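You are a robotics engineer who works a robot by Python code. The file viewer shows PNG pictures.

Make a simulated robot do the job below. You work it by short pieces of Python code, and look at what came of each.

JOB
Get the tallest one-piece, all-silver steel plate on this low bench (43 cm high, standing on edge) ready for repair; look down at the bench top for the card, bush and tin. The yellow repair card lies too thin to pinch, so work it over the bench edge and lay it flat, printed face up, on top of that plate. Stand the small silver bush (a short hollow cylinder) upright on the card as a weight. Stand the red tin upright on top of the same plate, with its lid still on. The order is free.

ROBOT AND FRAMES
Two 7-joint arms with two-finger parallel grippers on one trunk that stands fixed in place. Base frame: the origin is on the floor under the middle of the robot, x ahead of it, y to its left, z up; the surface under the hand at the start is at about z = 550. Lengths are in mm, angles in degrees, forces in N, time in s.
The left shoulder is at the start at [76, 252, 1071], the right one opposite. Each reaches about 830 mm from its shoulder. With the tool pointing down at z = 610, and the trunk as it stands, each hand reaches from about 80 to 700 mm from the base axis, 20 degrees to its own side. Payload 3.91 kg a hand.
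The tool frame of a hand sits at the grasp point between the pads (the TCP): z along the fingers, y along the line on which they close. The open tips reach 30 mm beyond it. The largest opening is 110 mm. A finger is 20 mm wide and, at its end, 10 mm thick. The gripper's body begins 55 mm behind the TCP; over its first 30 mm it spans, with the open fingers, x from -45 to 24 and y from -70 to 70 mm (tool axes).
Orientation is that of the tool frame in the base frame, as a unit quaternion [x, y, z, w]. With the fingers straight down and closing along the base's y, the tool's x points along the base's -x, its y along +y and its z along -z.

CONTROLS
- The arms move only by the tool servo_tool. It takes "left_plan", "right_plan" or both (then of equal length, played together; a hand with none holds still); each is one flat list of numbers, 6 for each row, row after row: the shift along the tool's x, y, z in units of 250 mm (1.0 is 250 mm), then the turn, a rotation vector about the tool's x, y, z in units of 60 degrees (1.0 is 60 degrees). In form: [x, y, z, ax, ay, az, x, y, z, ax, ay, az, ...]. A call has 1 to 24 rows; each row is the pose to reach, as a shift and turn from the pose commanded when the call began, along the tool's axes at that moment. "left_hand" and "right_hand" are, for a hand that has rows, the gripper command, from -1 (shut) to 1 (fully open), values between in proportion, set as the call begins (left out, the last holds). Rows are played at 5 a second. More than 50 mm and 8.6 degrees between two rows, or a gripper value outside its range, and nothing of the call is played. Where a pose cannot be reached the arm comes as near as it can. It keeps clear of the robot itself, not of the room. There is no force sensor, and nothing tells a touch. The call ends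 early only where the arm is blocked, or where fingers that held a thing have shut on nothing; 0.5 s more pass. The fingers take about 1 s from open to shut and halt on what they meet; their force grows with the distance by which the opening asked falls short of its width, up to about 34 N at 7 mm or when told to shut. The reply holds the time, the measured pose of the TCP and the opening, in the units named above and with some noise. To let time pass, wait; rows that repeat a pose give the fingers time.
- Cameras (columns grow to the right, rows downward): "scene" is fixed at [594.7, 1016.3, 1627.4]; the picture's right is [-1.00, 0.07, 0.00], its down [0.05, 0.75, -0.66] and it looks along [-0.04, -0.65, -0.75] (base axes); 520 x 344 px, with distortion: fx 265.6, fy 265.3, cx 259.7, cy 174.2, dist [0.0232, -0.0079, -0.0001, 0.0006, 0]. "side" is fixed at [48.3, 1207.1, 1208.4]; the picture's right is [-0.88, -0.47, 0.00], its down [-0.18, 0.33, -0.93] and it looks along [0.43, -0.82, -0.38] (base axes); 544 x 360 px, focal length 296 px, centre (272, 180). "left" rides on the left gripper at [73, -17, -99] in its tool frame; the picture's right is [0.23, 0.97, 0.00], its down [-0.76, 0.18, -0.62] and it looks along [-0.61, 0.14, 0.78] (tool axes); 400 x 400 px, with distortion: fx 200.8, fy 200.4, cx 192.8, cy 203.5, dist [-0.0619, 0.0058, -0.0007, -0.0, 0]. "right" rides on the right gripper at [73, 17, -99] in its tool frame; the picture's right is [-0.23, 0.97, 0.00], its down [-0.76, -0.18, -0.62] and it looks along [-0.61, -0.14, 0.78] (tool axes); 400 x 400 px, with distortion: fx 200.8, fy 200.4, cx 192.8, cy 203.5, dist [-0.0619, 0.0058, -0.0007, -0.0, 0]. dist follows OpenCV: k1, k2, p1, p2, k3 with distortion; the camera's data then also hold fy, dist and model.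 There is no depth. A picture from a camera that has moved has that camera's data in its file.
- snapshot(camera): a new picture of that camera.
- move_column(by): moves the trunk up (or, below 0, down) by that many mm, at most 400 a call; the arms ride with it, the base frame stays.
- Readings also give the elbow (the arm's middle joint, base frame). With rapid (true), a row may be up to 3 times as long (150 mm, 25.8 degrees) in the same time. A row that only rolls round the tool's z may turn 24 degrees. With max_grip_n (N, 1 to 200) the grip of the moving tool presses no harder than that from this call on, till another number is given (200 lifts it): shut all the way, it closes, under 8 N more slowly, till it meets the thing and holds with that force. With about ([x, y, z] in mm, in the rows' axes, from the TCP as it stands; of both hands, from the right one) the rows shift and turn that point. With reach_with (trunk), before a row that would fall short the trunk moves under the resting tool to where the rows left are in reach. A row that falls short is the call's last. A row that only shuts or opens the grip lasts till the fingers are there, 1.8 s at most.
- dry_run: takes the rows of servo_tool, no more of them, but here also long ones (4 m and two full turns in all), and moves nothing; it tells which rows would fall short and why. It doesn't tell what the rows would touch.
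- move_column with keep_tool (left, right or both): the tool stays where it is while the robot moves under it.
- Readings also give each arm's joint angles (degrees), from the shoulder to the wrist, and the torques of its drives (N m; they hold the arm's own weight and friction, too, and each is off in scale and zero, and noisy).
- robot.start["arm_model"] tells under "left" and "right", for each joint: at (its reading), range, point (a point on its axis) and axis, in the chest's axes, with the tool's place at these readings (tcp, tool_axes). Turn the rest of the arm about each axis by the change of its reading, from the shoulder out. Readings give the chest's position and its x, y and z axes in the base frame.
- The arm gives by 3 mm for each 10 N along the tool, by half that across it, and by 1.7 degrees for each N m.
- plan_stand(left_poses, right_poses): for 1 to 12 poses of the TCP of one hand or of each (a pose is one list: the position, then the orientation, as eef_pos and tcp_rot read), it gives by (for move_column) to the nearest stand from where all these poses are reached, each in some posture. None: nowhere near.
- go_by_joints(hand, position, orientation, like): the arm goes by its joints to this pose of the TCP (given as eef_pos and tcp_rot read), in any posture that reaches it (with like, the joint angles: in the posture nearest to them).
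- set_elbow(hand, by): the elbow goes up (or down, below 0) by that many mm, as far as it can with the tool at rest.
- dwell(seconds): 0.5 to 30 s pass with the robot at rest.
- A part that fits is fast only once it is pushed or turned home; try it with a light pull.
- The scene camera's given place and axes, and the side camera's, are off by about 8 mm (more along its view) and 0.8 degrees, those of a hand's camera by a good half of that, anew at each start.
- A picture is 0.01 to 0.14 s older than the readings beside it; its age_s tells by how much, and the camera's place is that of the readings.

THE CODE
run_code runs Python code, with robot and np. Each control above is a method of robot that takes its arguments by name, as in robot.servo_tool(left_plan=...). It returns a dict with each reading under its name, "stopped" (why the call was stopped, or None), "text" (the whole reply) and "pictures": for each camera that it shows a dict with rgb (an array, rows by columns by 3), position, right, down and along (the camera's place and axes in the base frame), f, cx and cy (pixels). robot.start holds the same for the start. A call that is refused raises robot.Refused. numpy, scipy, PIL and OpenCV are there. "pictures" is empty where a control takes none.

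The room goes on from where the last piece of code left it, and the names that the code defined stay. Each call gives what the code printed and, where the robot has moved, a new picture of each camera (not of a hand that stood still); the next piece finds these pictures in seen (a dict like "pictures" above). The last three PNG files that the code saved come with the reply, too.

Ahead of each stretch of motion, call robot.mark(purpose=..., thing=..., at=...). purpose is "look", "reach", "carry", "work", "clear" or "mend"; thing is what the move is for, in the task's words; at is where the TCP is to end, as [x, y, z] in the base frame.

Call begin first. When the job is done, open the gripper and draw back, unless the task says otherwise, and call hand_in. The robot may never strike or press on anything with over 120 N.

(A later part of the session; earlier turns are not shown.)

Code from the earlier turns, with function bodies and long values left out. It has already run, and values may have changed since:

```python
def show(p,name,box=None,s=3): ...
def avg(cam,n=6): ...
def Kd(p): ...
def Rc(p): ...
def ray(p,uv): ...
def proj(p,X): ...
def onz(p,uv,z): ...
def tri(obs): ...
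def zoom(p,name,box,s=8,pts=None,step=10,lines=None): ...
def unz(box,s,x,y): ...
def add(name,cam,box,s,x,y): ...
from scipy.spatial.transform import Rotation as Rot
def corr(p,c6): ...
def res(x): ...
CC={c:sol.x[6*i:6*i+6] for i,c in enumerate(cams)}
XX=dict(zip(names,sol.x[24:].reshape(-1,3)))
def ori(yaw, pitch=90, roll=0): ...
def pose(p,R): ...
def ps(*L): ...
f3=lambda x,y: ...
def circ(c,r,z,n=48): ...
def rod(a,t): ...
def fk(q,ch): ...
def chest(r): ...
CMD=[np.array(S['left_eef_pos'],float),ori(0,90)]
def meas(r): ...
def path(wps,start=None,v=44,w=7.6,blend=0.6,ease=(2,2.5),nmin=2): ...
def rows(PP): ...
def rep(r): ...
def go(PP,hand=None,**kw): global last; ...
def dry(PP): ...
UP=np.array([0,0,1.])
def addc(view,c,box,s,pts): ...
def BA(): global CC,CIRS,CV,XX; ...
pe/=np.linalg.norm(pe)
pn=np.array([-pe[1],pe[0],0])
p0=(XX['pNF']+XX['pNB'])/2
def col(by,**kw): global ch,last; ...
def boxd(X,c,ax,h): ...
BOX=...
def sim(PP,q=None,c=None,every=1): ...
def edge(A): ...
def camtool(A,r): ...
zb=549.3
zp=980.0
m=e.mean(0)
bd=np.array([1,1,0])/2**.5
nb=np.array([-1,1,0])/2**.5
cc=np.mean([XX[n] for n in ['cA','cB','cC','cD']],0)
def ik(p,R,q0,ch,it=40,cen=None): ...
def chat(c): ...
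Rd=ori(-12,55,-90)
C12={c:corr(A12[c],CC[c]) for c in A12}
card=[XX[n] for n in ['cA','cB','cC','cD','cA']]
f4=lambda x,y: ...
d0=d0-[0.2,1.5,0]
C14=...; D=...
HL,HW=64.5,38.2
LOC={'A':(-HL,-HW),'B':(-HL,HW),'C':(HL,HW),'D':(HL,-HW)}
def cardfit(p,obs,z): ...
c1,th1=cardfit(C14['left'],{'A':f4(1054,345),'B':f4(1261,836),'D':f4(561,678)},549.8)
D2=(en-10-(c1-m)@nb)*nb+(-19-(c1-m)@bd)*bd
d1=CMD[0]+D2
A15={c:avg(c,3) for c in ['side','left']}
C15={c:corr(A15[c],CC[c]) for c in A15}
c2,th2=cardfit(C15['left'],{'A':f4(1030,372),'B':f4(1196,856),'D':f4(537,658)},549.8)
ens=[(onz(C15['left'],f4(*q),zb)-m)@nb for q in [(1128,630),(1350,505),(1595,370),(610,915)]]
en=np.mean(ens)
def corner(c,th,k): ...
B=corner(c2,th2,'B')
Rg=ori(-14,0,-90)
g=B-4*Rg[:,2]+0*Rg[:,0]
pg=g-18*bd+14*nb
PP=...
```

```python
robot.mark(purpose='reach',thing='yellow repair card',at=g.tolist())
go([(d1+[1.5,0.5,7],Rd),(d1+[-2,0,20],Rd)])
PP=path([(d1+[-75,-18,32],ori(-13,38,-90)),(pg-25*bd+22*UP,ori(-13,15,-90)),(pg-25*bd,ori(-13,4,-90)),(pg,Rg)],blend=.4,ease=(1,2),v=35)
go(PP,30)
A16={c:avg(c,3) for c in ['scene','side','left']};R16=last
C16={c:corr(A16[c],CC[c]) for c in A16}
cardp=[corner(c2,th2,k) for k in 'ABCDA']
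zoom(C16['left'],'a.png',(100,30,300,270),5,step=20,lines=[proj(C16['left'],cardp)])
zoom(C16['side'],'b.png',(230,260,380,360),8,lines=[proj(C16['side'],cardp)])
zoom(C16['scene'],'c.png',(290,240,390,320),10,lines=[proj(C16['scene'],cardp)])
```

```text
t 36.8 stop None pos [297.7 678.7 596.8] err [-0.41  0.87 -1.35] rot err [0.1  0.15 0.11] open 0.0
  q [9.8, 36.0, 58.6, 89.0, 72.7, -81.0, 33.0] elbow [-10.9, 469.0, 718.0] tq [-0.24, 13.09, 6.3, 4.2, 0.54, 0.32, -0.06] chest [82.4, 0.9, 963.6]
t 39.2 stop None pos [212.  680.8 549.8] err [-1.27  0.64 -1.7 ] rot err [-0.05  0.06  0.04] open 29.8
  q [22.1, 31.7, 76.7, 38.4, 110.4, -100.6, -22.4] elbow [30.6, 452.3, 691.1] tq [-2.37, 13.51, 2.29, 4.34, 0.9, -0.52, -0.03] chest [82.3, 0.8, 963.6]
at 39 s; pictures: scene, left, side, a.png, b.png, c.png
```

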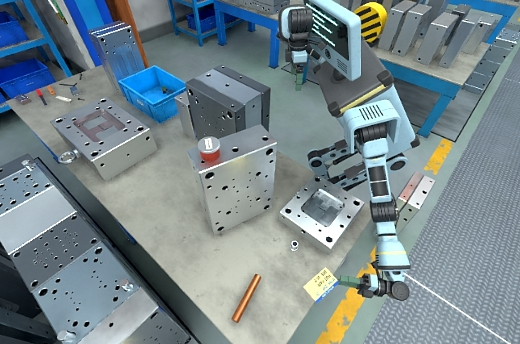

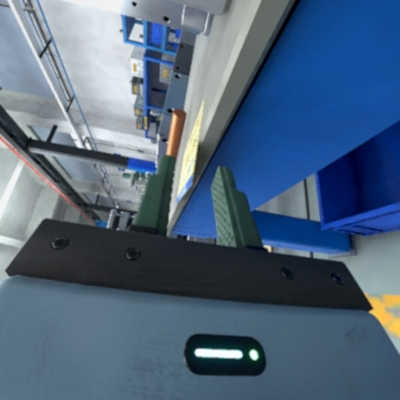

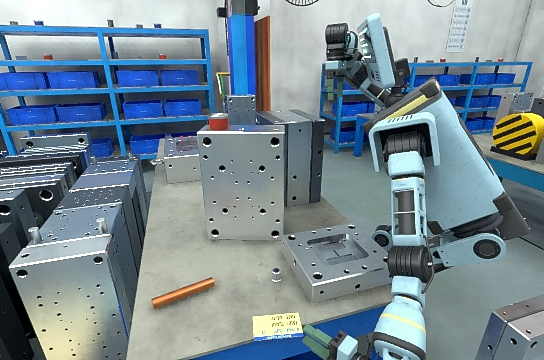

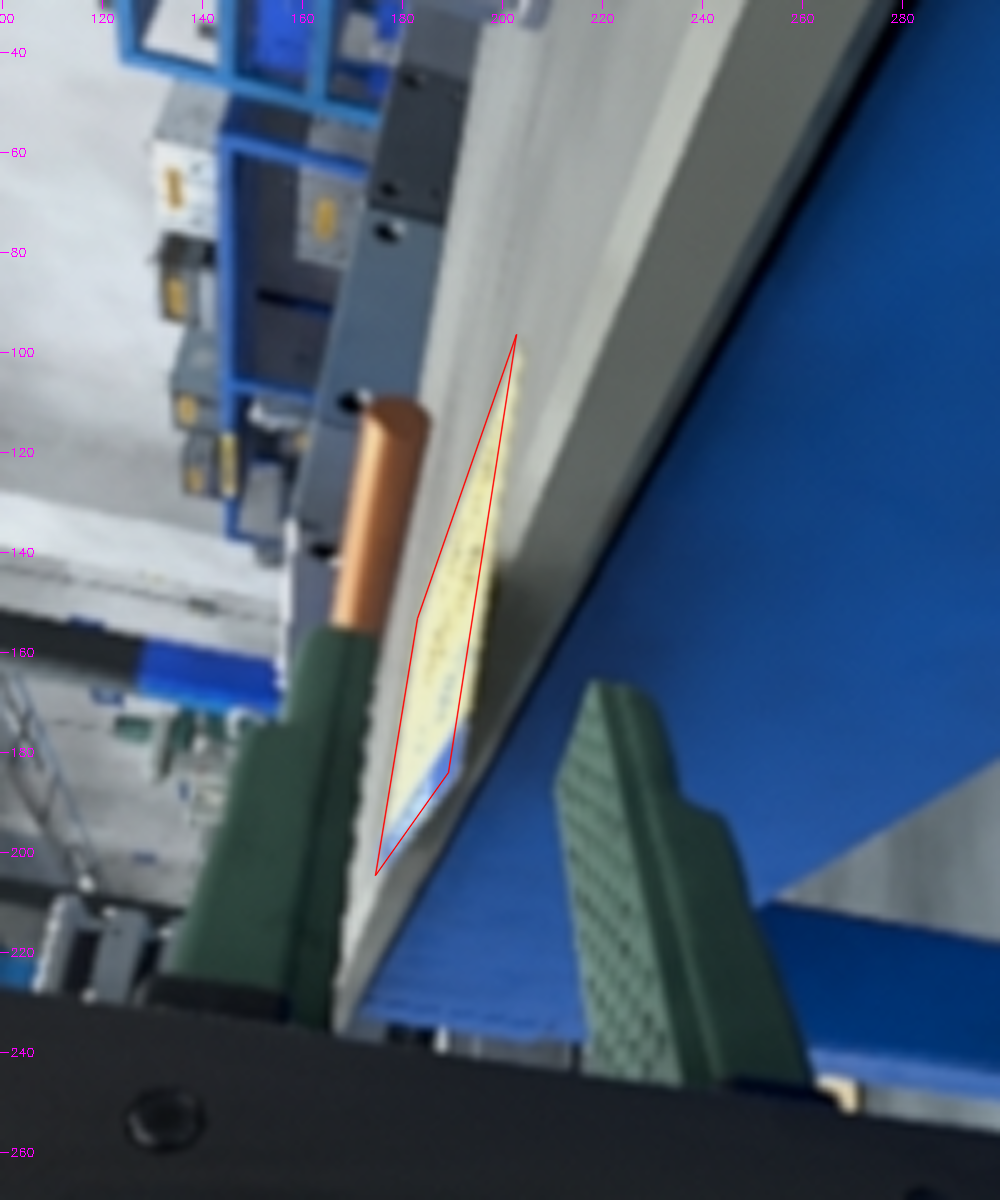

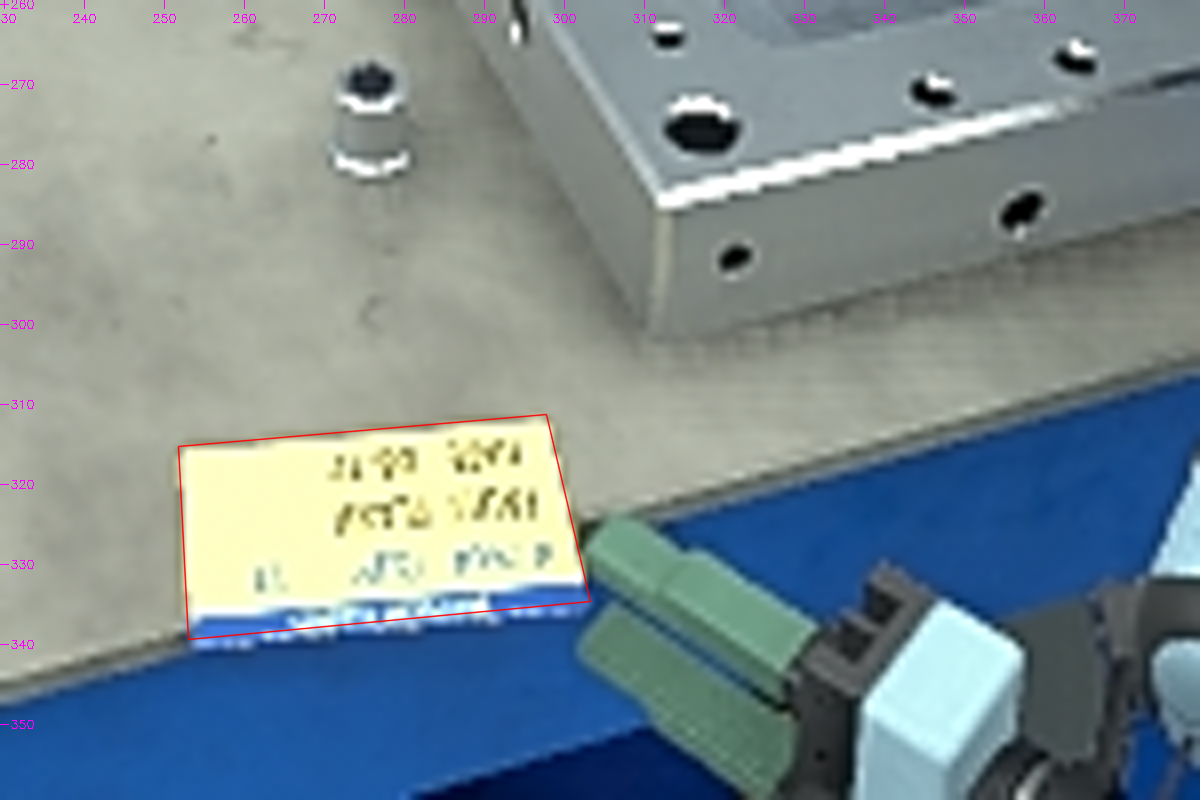

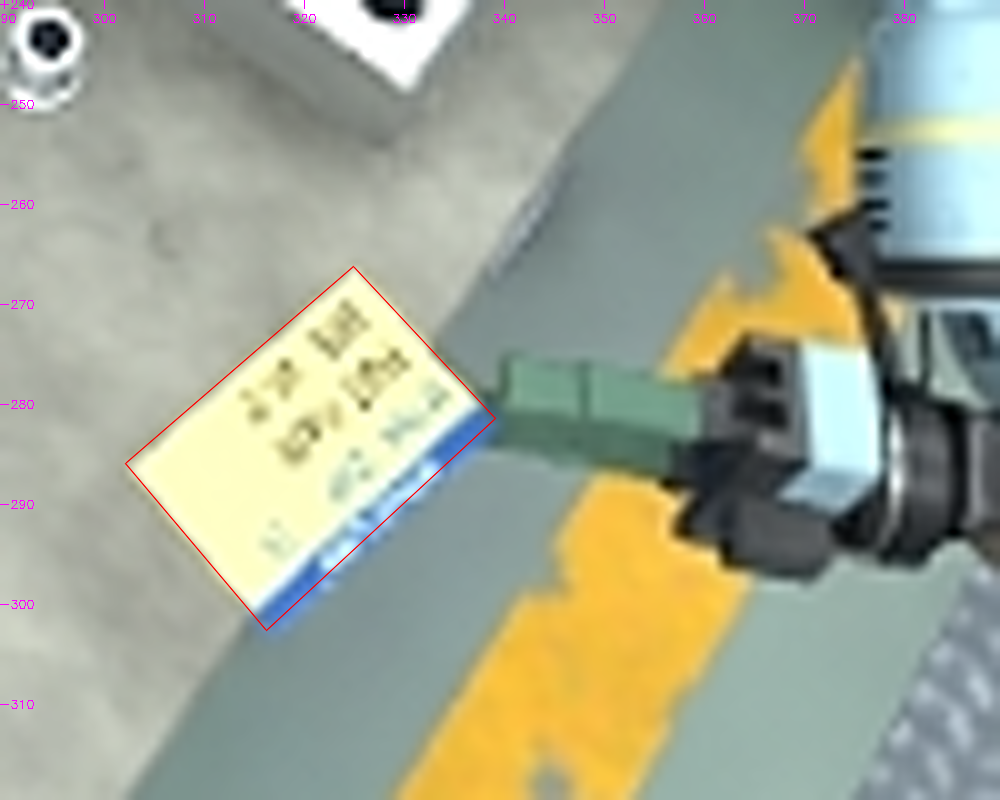

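```python
g2=g+2*Rg[:,2]+0.6*UP
robot.mark(purpose='reach',thing='yellow repair card',at=g2.tolist())
go(path([(g2,Rg)],v=14,ease=(0,2)))
go([tuple(CMD)],0,max_grip_n=16)
A17={c:avg(c,3) for c in ['scene','side','left']};R17=last
C17={c:corr(A17[c],CC[c]) for c in A17}
zoom(C17['left'],'a.png',(100,30,300,270),5,step=20,lines=[proj(C17['left'],cardp)])
zoom(C17['side'],'b.png',(230,260,380,360),8,lines=[proj(C17['side'],cardp)])
zoom(C17['scene'],'c.png',(290,240,390,320),10,lines=[proj(C17['scene'],cardp)])
```

```text
t 40.2 stop None pos [236.1 682.7 551.4] err [-1.74  0.19 -0.7 ] rot err [-0.04  0.18  0.16] open 29.8
  q [24.5, 31.9, 75.2, 39.4, 109.5, -98.5, -21.4] elbow [40.4, 451.7, 690.2] tq [-1.4, 14.13, 2.36, 5.08, 0.79, -0.31, 0.03] chest [82.3, 0.8, 963.6]
t 41.6 stop None pos [236.2 682.8 551.5] err [-1.64  0.29 -0.6 ] rot err [-0.04  0.18  0.16] open 0.0
  q [24.5, 31.9, 75.2, 39.4, 109.5, -98.5, -21.4] elbow [40.4, 451.7, 690.2] tq [-1.76, 13.81, 2.63, 4.82, 0.88, -0.41, 0.01] chest [82.3, 0.8, 963.6]
at 42 s; pictures: scene, left, side, a.png, b.png, c.png
```

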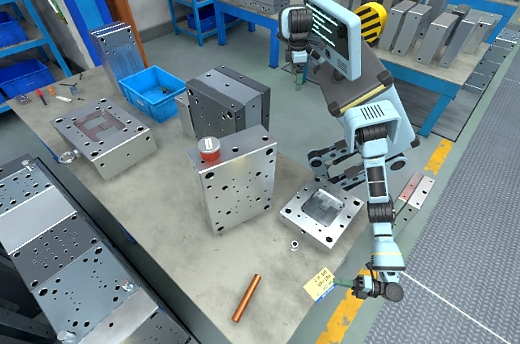

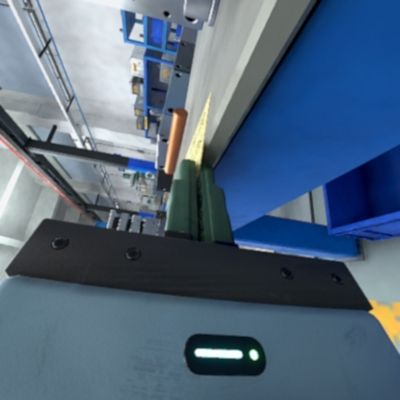

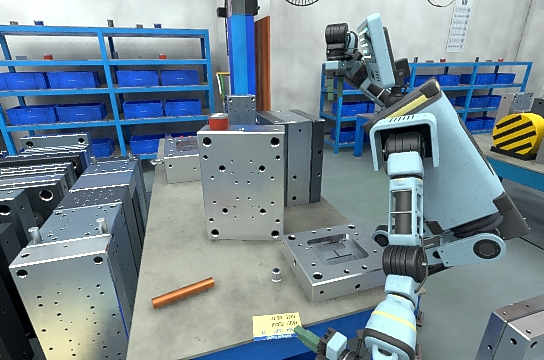

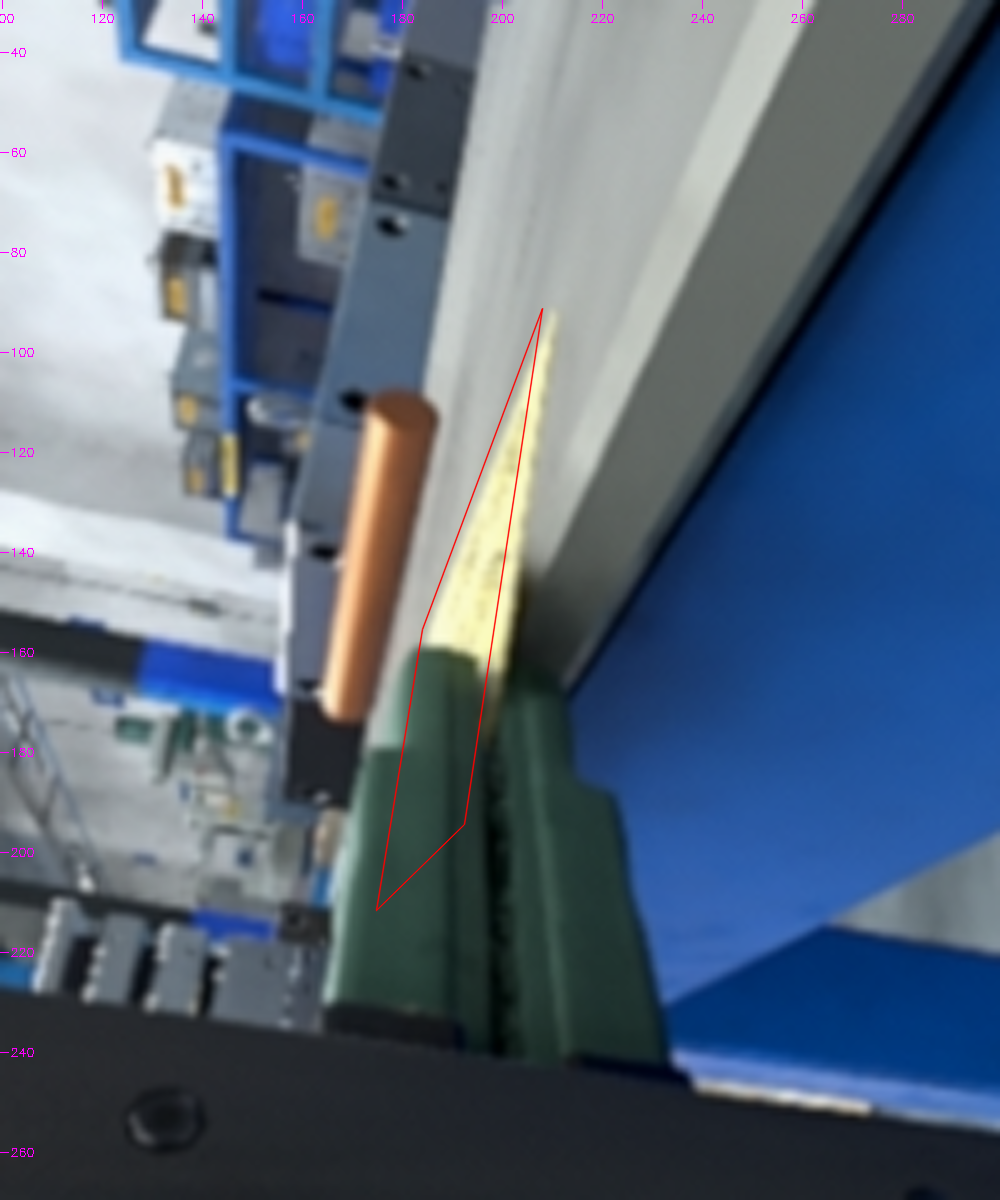

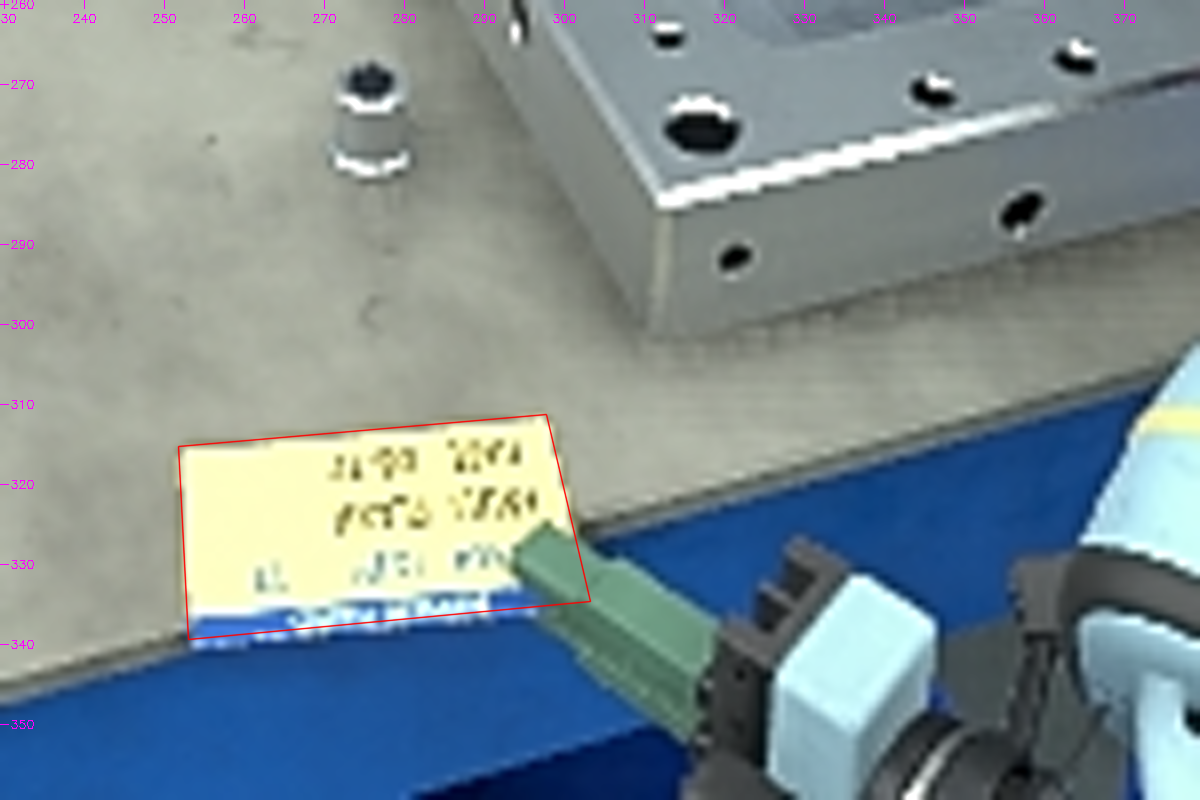

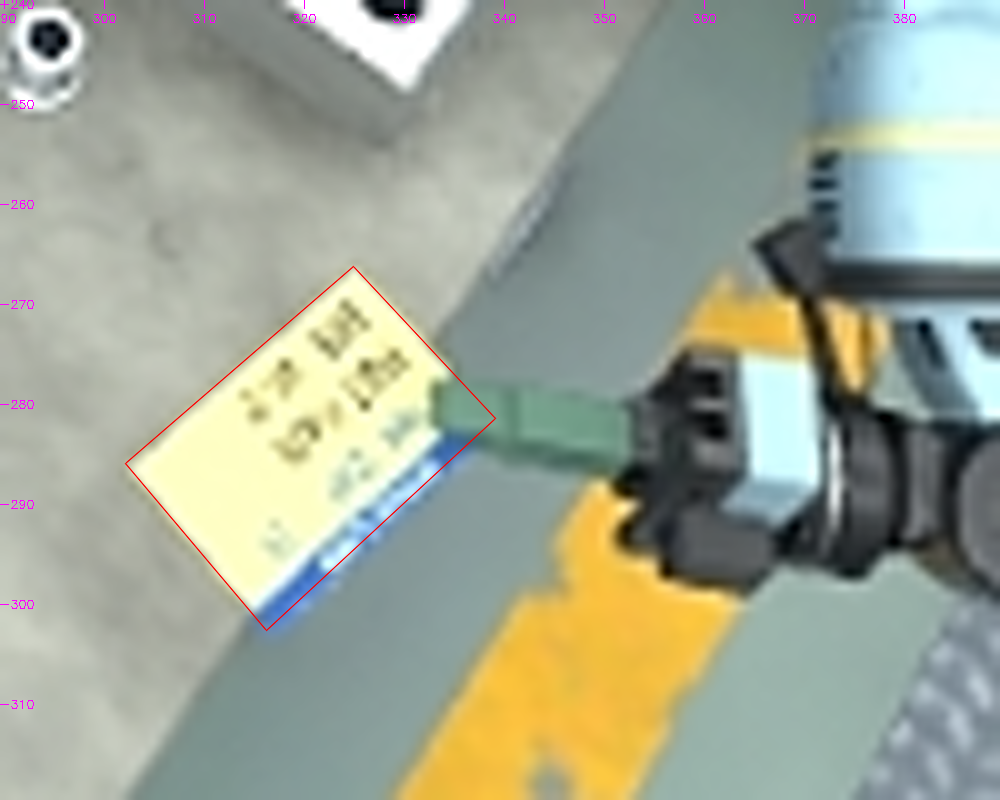

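```python
print(last['text'])
r=robot.dwell(seconds=0.5);rep(r)
A18=avg('left',4)
zoom(A18,'a.png',(150,130,250,250),8,step=10)
zoom(A17['left'],'b.png',(150,130,250,250),8,step=10)
t=dict(A15['left']);t['rgb']=255*(t['rgb']/255)**0.6
zoom(t,'c.png',(150,130,250,250),8,step=10)
```

```text
clock: 41.6
left_eef_pos: [236.2, 682.8, 551.5]
left_tcp_rot: [-0.437, 0.557, -0.556, 0.435]
left_opening: 0.0
left_joint angles: [24.5, 31.9, 75.2, 39.4, 109.5, -98.5, -21.4]
left_joint torques: [-1.76, 13.81, 2.63, 4.82, 0.88, -0.41, 0.01]
left_elbow: [40.4, 451.7, 690.2]
right_eef_pos: [378.4, 69.4, 1098.4]
right_tcp_rot: [0.001, 1.0, 0.002, -0.027]
right_opening: 109.9
right_joint angles: [162.1, -3.7, -67.7, 73.8, -56.7, 115.0, -87.5]
right_joint torques: [15.15, 2.37, 6.09, -2.81, 0.24, -0.22, 0.29]
right_elbow: [365.2, -204.3, 1141.2]
left joints allow a turn about the tool's z of: [150.0, -200.0]
trunk travel left (down, up): [-209.0, 306.0]
chest position: [82.3, 0.8, 963.6]
chest axes: [[0.7832, 0.0, -0.6218], [0.0, 1.0, 0.0], [0.6218, 0.0, 0.7832]]
t 42.1 stop None pos [236.2 682.8 551.5] err [-1.64  0.29 -0.6 ] rot err [-0.04  0.18  0.16] open 0.0
  q [24.5, 31.9, 75.2, 39.4, 109.5, -98.5, -21.4] elbow [40.4, 451.7, 690.2] tq [-1.83, 13.82, 2.62, 4.75, 0.89, -0.39, -0.01] chest [82.3, 0.8, 963.6]
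at 42 s; pictures: scene, side, a.png, b.png, c.png
```

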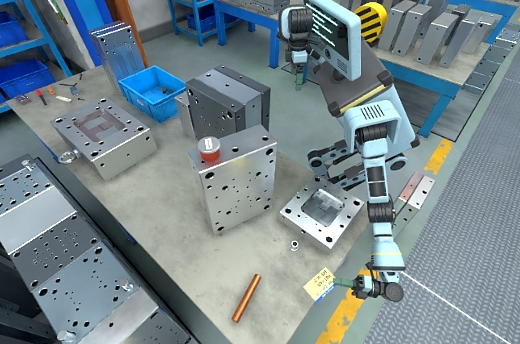

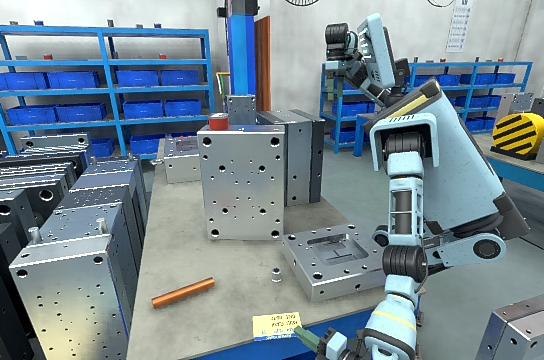

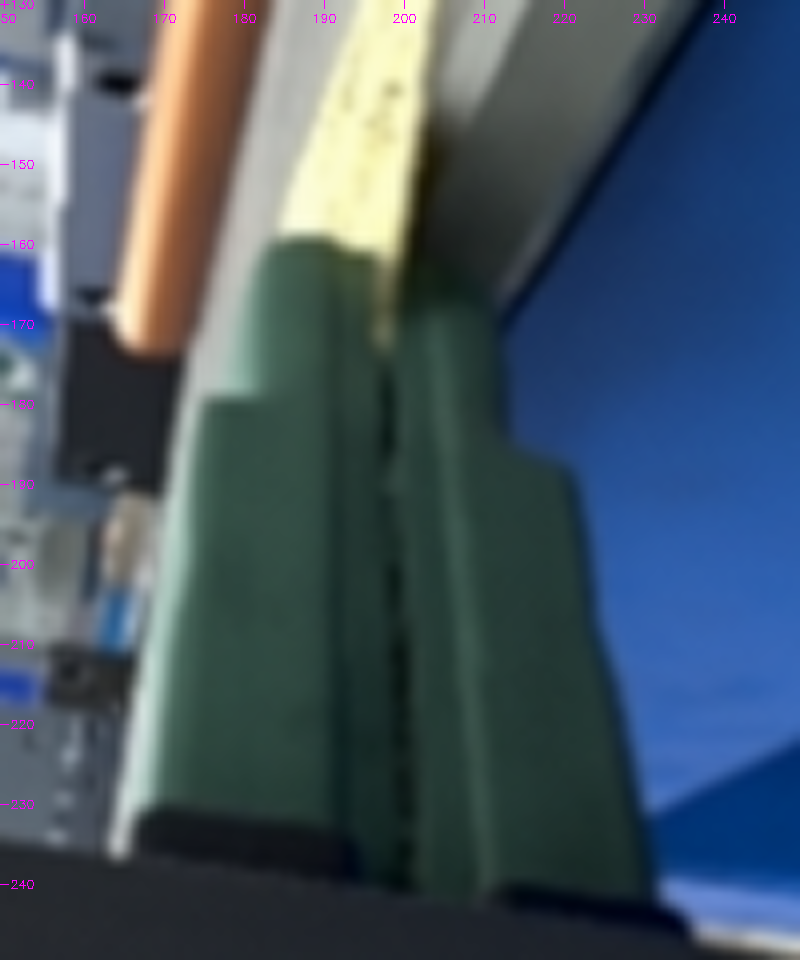

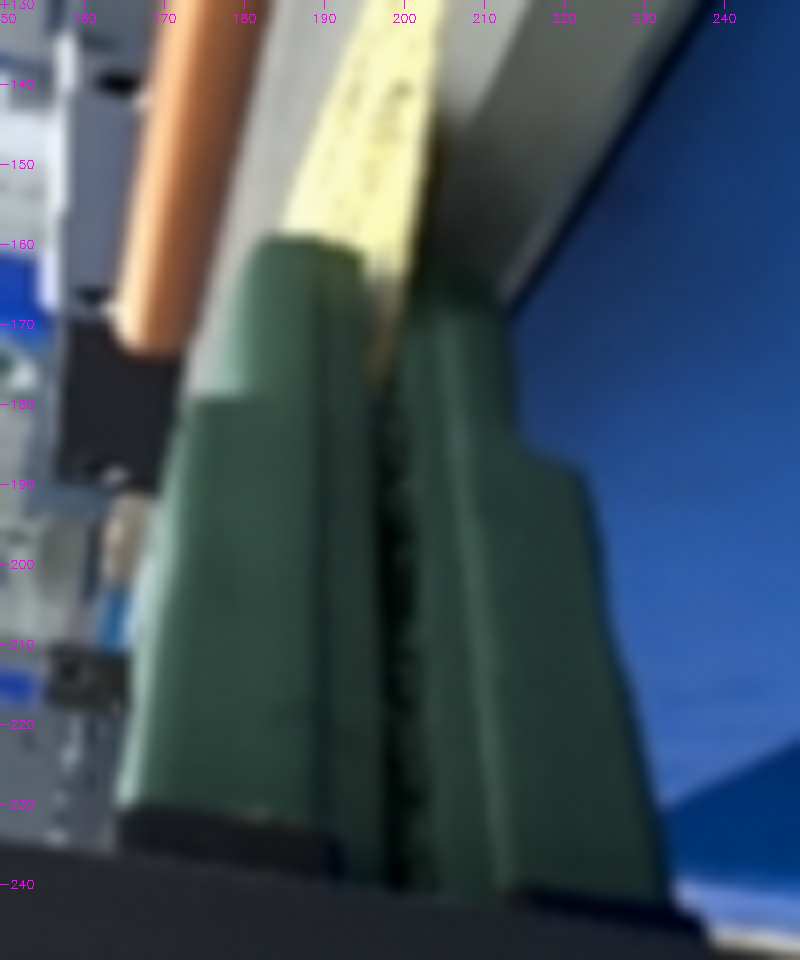

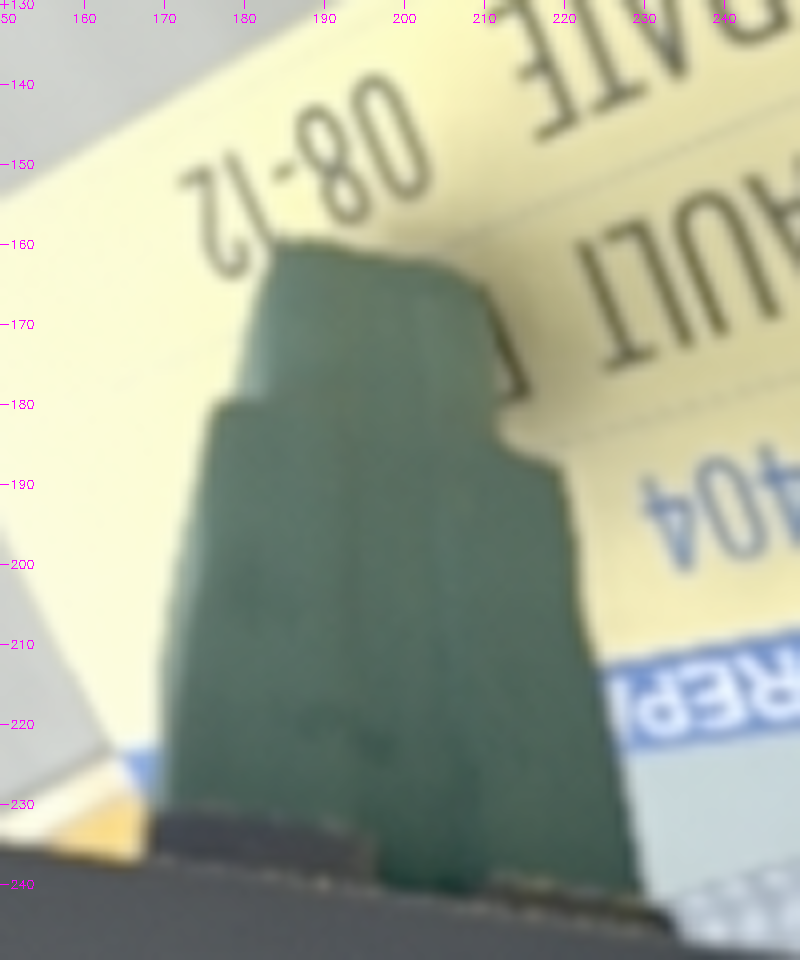

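```python
last=r
p,R=meas(r);cin=R.T@(c2+[-0.5,1,0]-p);cin[1]=0;print('card centre in tool',cin)
yaw_p=np.degrees(np.arctan2(pe[1],pe[0]));Rl=ori(-14-(th2-yaw_p),0,-90)
lead=max((Rl@[x,0,31])@pe for x in(-10,10))
gl=p0+(-7-lead)*pe-((Rl@cin)@pn)*pn;gl[2]=zp+2
print(yaw_p,gl,'card centre s',(gl+Rl@cin-p0)@pe)
for c in(20,60,100):
    q=np.array(last['left_joint angles']);st=(CMD[0]+(c+125)*UP,CMD[1]);q=ik(*st,q,chat(c),20,1e-4)[0]
    PP=path([([340,450,1015],ori(-18,0,-90)),(gl+22*UP-8*pe,Rl)],start=st,blend=1.5)
    print(c,len(PP));sim(PP+[(gl,Rl),(gl-38*Rl[:,2],Rl)],q,chat(c),every=3)
print(ps((gl,Rl),(gl+22*UP,Rl),(gl-38*Rl[:,2],Rl)))
```

```text
card centre in tool [-22.39   0.    74.78]
25.461828483826924 [449.15 284.54 982.  ] card centre s 31.75151057832259
20 16
[241. 674. 708.] [ 19.  28.  75.  50. 108. -95. -15.] 0.0 [ 23. 433. 813.] {'plate': (402, 450), 'flat': (144, 120), 'bench': (161, 108)}
[270. 609. 798.] [ 14.  15.  73.  88. 109. -86.   7.] 0.0 [ -8. 365. 786.] {'plate': (404, 383), 'flat': (116, 120), 'bench': (177, 178)}
[303. 535. 898.] [  9.  12.  69. 116. 109. -73.  27.] 0.0 [-35. 346. 788.] {'plate': (370, 309), 'flat': (128, 208), 'bench': (178, 278)}
[342. 453. 987.] [  6.  17.  62. 137. 100. -59.  50.] 0.0 [-46. 376. 803.] {'plate': (309, 228), 'flat': (147, 298), 'bench': (194, 368)}
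[ 404.  344. 1007.] [ 10.  25.  38. 144.  69. -46.  75.] 30.6 [-10. 410. 807.] {'plate': (204, 128), 'flat': (142, 318), 'bench': (198, 388)}
[ 442.  281. 1004.] [ 20.  26.  19. 144.  48. -47.  87.] 34.1 [ 44. 404. 794.] {'plate': (141, 67), 'flat': (117, 314), 'bench': (184, 384)}
[414. 299. 982.] [  6.  28.  25. 144.  55. -37.  82.] 42.1 [-20. 421. 817.] {'plate': (176, 100), 'flat': (157, 293), 'bench': (209, 363)}
60 16
[242. 674. 747.] [ 18.  28.  75.  51. 107. -95. -14.] 0.0 [ 20. 432. 851.] {'plate': (404, 450), 'flat': (172, 132), 'bench': (194, 141)}
[271. 607. 827.] [ 13.  15.  73.  87. 108. -85.   6.] 0.0 [ -8. 364. 822.] {'plate': (403, 381), 'flat': (151, 147), 'bench': (212, 208)}
[304. 531. 918.] [  9.  10.  67. 114. 107. -73.  24.] 0.0 [-34. 338. 821.] {'plate': (366, 305), 'flat': (159, 228), 'bench': (212, 298)}
[346. 445. 993.] [  5.  13.  57. 134.  98. -59.  44.] 0.0 [-48. 352. 831.] {'plate': (303, 220), 'flat': (173, 304), 'bench': (221, 374)}
[ 406.  341. 1007.] [  8.  19.  34. 144.  71. -46.  64.] 0.0 [-22. 373. 830.] {'plate': (204, 125), 'flat': (162, 318), 'bench': (220, 388)}
[ 442.  281. 1004.] [ 15.  20.  17. 144.  51. -43.  75.] 0.0 [ 19. 371. 820.] {'plate': (153, 67), 'flat': (143, 315), 'bench': (210, 385)}
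[414. 299. 982.] [  3.  25.  21. 144.  59. -32.  70.] 0.4 [-38. 400. 848.] {'plate': (183, 100), 'flat': (187, 293), 'bench': (240, 363)}
100 15
[242. 673. 787.] [ 16.  28.  75.  51. 106. -94. -14.] 0.0 [ 17. 431. 888.] {'plate': (407, 449), 'flat': (201, 153), 'bench': (228, 177)}
[275. 598. 863.] [ 12.  14.  72.  88. 107. -85.   6.] 0.0 [-10. 358. 857.] {'plate': (399, 372), 'flat': (185, 179), 'bench': (246, 244)}
[312. 513. 948.] [  8.   8.  64. 116. 104. -72.  24.] 0.0 [-35. 326. 855.] {'plate': (354, 287), 'flat': (193, 259), 'bench': (246, 329)}
[ 362.  415. 1004.] [  4.  10.  49. 134.  92. -56.  41.] 0.0 [-46. 329. 859.] {'plate': (274, 191), 'flat': (200, 315), 'bench': (251, 385)}
[ 423.  312. 1006.] [  8.  13.  25. 139.  66. -44.  56.] 0.0 [-18. 336. 853.] {'plate': (179, 96), 'flat': (184, 316), 'bench': (243, 386)}
[449. 285. 982.] [  9.  17.  14. 135.  59. -34.  59.] 0.0 [ -9. 356. 857.] {'plate': (145, 62), 'flat': (184, 293), 'bench': (247, 363)}
[414. 299. 982.] [ -0.  21.  18. 138.  66. -29.  57.] 0.0 [-53. 382. 880.] {'plate': (183, 100), 'flat': (220, 293), 'bench': (271, 363)}
by: -200.0
at 42 s; pictures: scene, side
```

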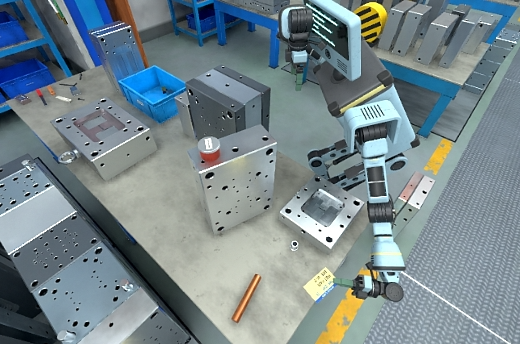

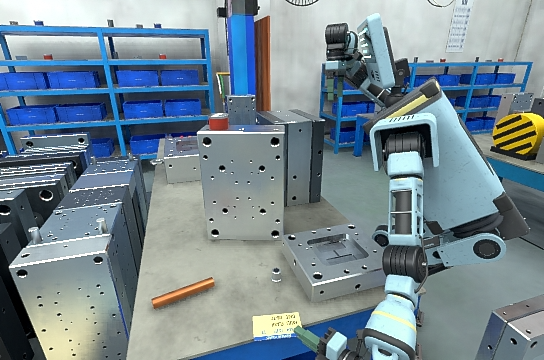

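```python
PP=path([(g2+35*UP,Rg),(g2+[45,0,95],Rg)],v=25,ease=(2,1),blend=.5);sim(PP)
r=robot.dry_run(left_plan=rows(PP));print(r['text'])
if 'every row is in reach' in r['text']:
    robot.mark(purpose='carry',thing='yellow repair card',at=gl.tolist())
    go(PP)
    A19={c:avg(c,3) for c in ['side','left']};R19=last
    C19={c:corr(A19[c],CC[c]) for c in A19}
    p,R=meas(R17);cT=np.array([R.T@(x+[-0.5,1,0]-p) for x in cardp]);cT[:,1]=0
    p,R=meas(last)
    zoom(C19['left'],'a.png',(100,30,300,270),5,step=20,lines=[proj(C19['left'],p+cT@R.T)])
    zoom(C19['side'],'b.png',(210,230,360,350),8,lines=[proj(C19['side'],p+cT@R.T)])
```

```text
[238. 683. 560.] [ 24.  31.  76.  43. 110. -98. -19.] 0.0 [ 39. 447. 686.] {'plate': (390, 459), 'flat': (34, 127), 'bench': (58, 69)}
[239. 683. 576.] [ 23.  29.  76.  49. 111. -97. -15.] 0.0 [ 32. 439. 682.] {'plate': (394, 458), 'flat': (31, 127), 'bench': (61, 68)}
[247. 683. 599.] [ 22.  28.  77.  56. 111. -95. -10.] 0.0 [ 29. 432. 678.] {'plate': (396, 452), 'flat': (26, 121), 'bench': (63, 62)}
[261. 683. 618.] [ 23.  27.  76.  61. 111. -93.  -6.] 0.0 [ 30. 429. 676.] {'plate': (394, 442), 'flat': (22, 112), 'bench': (64, 52)}
[276. 683. 637.] [ 23.  27.  75.  66. 112. -91.  -2.] 0.0 [ 31. 428. 675.] {'plate': (392, 432), 'flat': (20, 103), 'bench': (65, 46)}
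[283. 683. 647.] [ 23.  27.  75.  68. 112. -89.  -0.] 0.0 [ 32. 428. 675.] {'plate': (391, 426), 'flat': (20, 100), 'bench': (65, 46)}
every row is in reach
t 43.7 stop None pos [282.1 683.  645.9] err [-0.74  0.49 -1.2 ] rot err [-0.07  0.36  0.11] open 0.0
  q [23.9, 26.6, 75.7, 68.0, 110.2, -90.1, 0.5] elbow [35.3, 425.2, 671.4] tq [-1.04, 12.82, 3.44, 5.81, 1.03, 0.13, 0.03] chest [82.3, 0.8, 963.6]
at 44 s; pictures: scene, left, side, a.png, b.png
```

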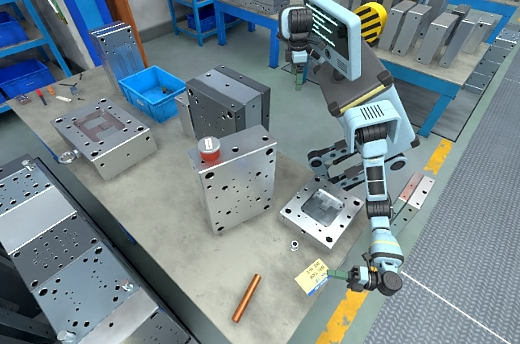

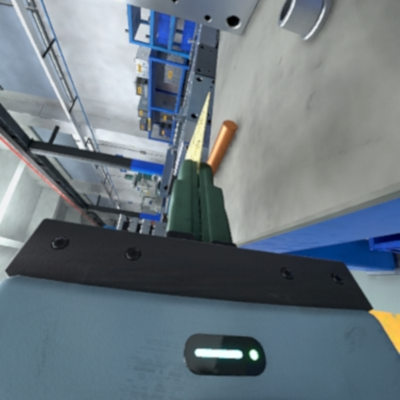

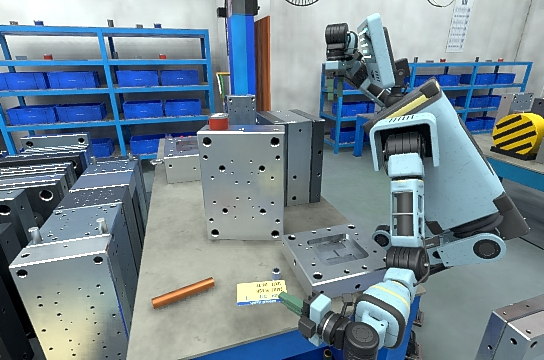

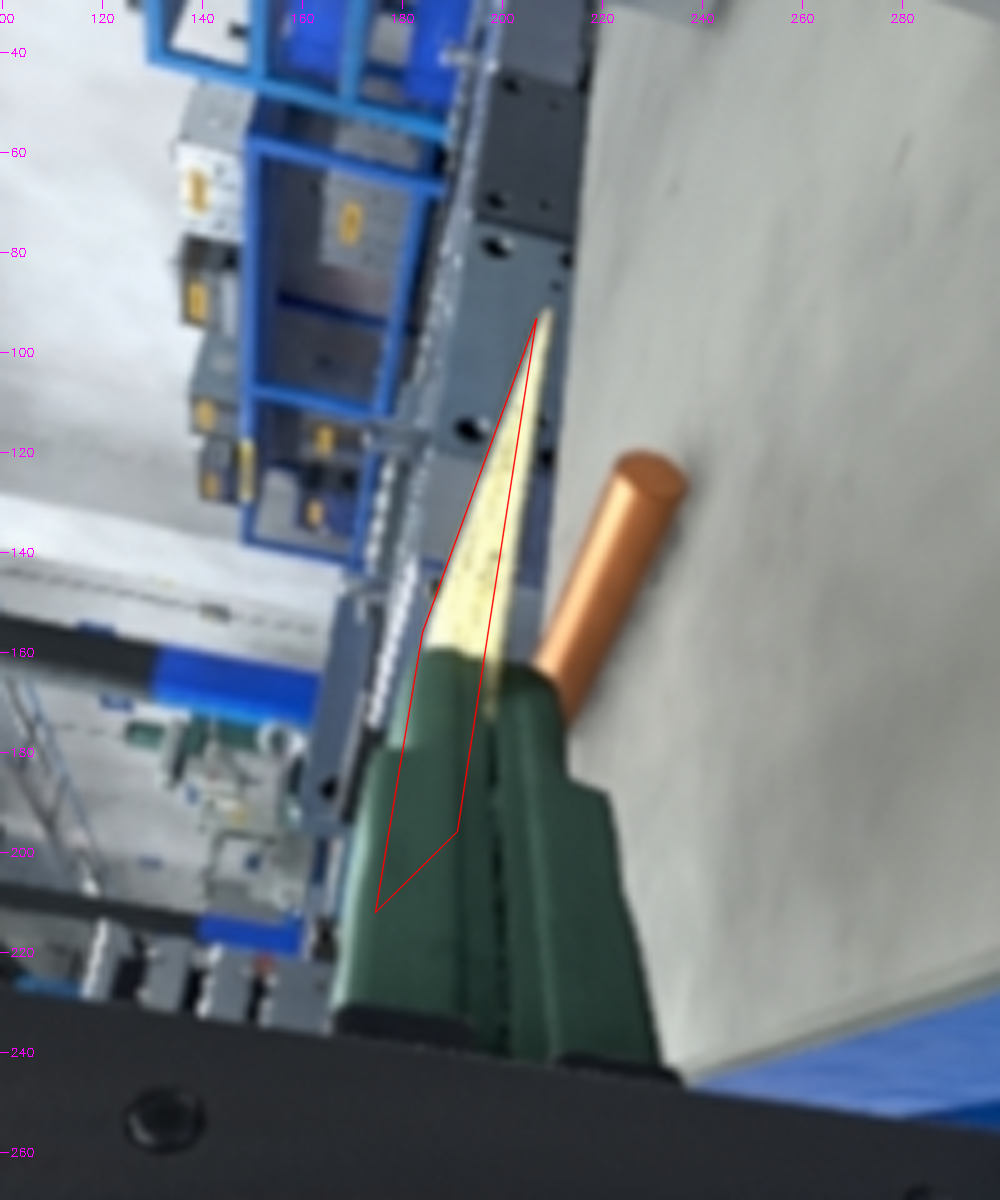

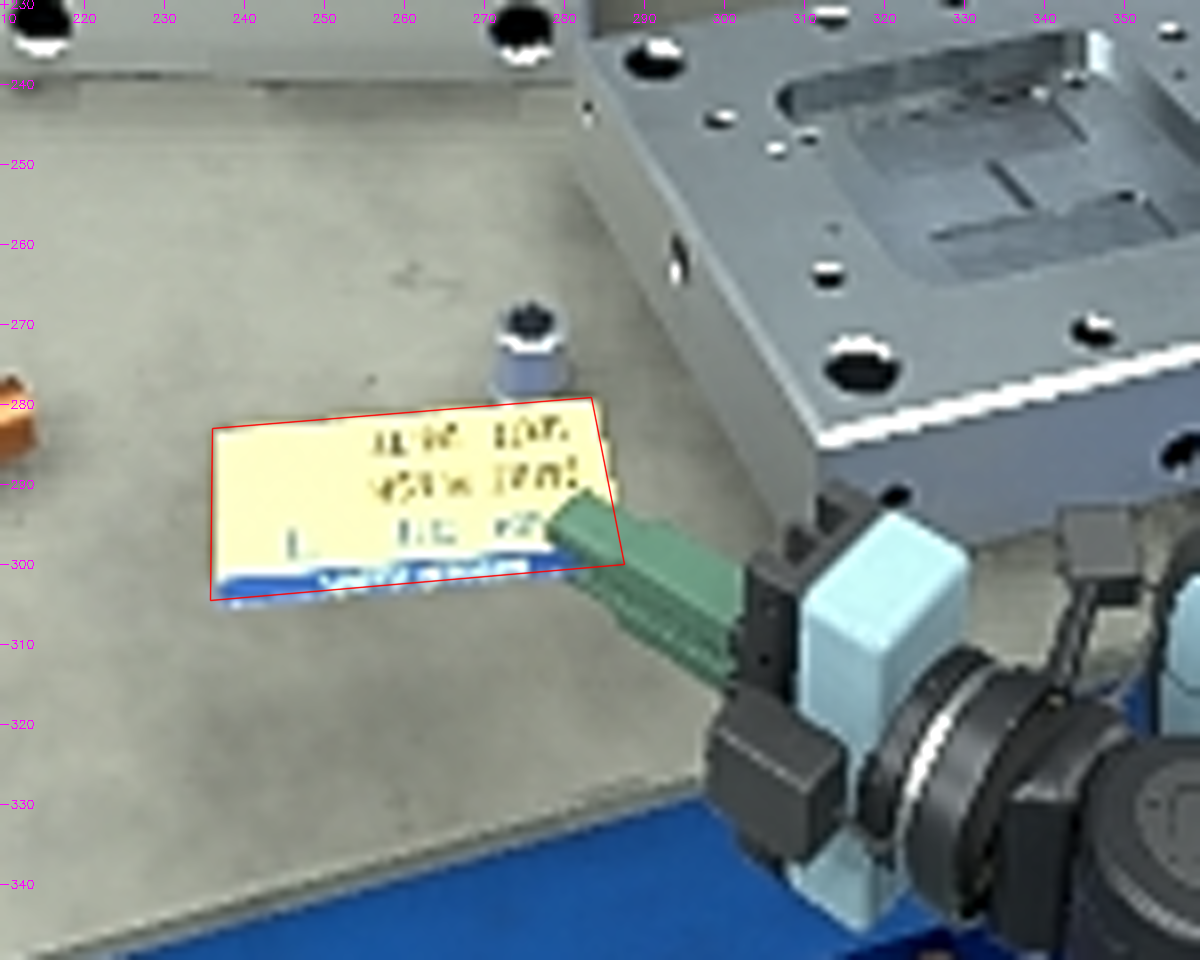

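```python
robot.mark(purpose='carry',thing='yellow repair card',at=gl.tolist())
col(230)
assert not last['stopped']
CMD[0],CMD[1]=meas(last)
PP=path([([372,450,1010],ori(-18,0,-90)),(gl+18*UP-8*pe,Rl)],blend=1.5,ease=(2,3))
sim(PP,every=3)
r=robot.dry_run(left_plan=rows(PP+[(gl,Rl),(gl-35*Rl[:,2],Rl)]));print(r['text'])
if 'every row is in reach' in r['text']:
    go(PP)
    A20={c:avg(c,3) for c in ['scene','side','left']};R20=last
    C20={c:corr(A20[c],CC[c]) for c in A20}
    p,R=meas(last)
    top=np.array([p0+60*pn,p0-60*pn,p0-60*pn+297*pe,p0+60*pn+297*pe,p0+60*pn,p0+60*pn-80*UP])
    zoom(C20['left'],'a.png',(100,20,340,260),5,step=20,lines=[proj(C20['left'],top)])
    zoom(C20['side'],'b.png',(185,80,335,180),8,lines=[proj(C20['side'],top)])
    zoom(C20['scene'],'c.png',(180,100,320,190),9,lines=[proj(C20['scene'],top),proj(C20['scene'],p+cT@R.T)])
```

```text
t 47.1 stop None pos [281.9 684.  875. ] err [-0.94  1.49 -2.1 ] rot err [-0.15  0.19  0.04] open 0.0
  q [13.6, 27.6, 72.4, 66.8, 106.2, -87.4, 0.9] elbow [18.4, 434.7, 899.2] tq [1.49, 14.11, 2.89, 6.07, 1.03, 0.04, 0.02] chest [32.1, -0.1, 1187.5]
[[0.9255, 0.0, -0.3788], [0.0, 1.0, -0.0001], [0.3788, 0.0001, 0.9255]] [378.2, 70.3, 1327.5] [318.3, -194.5, 1374.8] [-439.0, 76.0]
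[286. 673. 881.] [ 13.  26.  72.  71. 106. -86.   3.] 0.0 [ 15. 424. 895.] {'plate': (407, 418), 'flat': (224, 214), 'bench': (281, 264)}
[320. 585. 932.] [ 10.  16.  66.  98. 104. -77.  17.] 0.0 [ -5. 369. 872.] {'plate': (371, 332), 'flat': (198, 243), 'bench': (262, 313)}
[359. 484. 984.] [  6.  11.  55. 120.  98. -63.  31.] 0.0 [-25. 341. 867.] {'plate': (310, 233), 'flat': (199, 295), 'bench': (257, 365)}
[ 404.  374. 1004.] [  3.  11.  36. 133.  81. -49.  44.] 0.0 [-32. 335. 867.] {'plate': (219, 136), 'flat': (202, 314), 'bench': (258, 384)}
[ 438.  290. 1001.] [  6.  13.  18. 136.  61. -40.  56.] 0.0 [-13. 335. 862.] {'plate': (159, 74), 'flat': (192, 311), 'bench': (253, 381)}
[ 442.  281. 1000.] [  6.  14.  15. 136.  59. -38.  58.] 0.0 [-11. 340. 863.] {'plate': (153, 67), 'flat': (192, 310), 'bench': (254, 380)}
every row is in reach
t 50.9 stop None pos [ 442.8  279.7 1000.2] err [ 0.87 -1.4   0.2 ] rot err [-0.22 -0.25  0.11] open 0.0
  q [5.4, 16.4, 13.7, 136.0, 56.8, -35.2, 61.1] elbow [-13.2, 352.4, 869.1] tq [4.05, 3.85, 2.82, 6.04, 0.29, 0.86, 0.02] chest [32.3, -0.2, 1187.2]
at 51 s; pictures: scene, right, left, side, a.png, b.png, c.png
```

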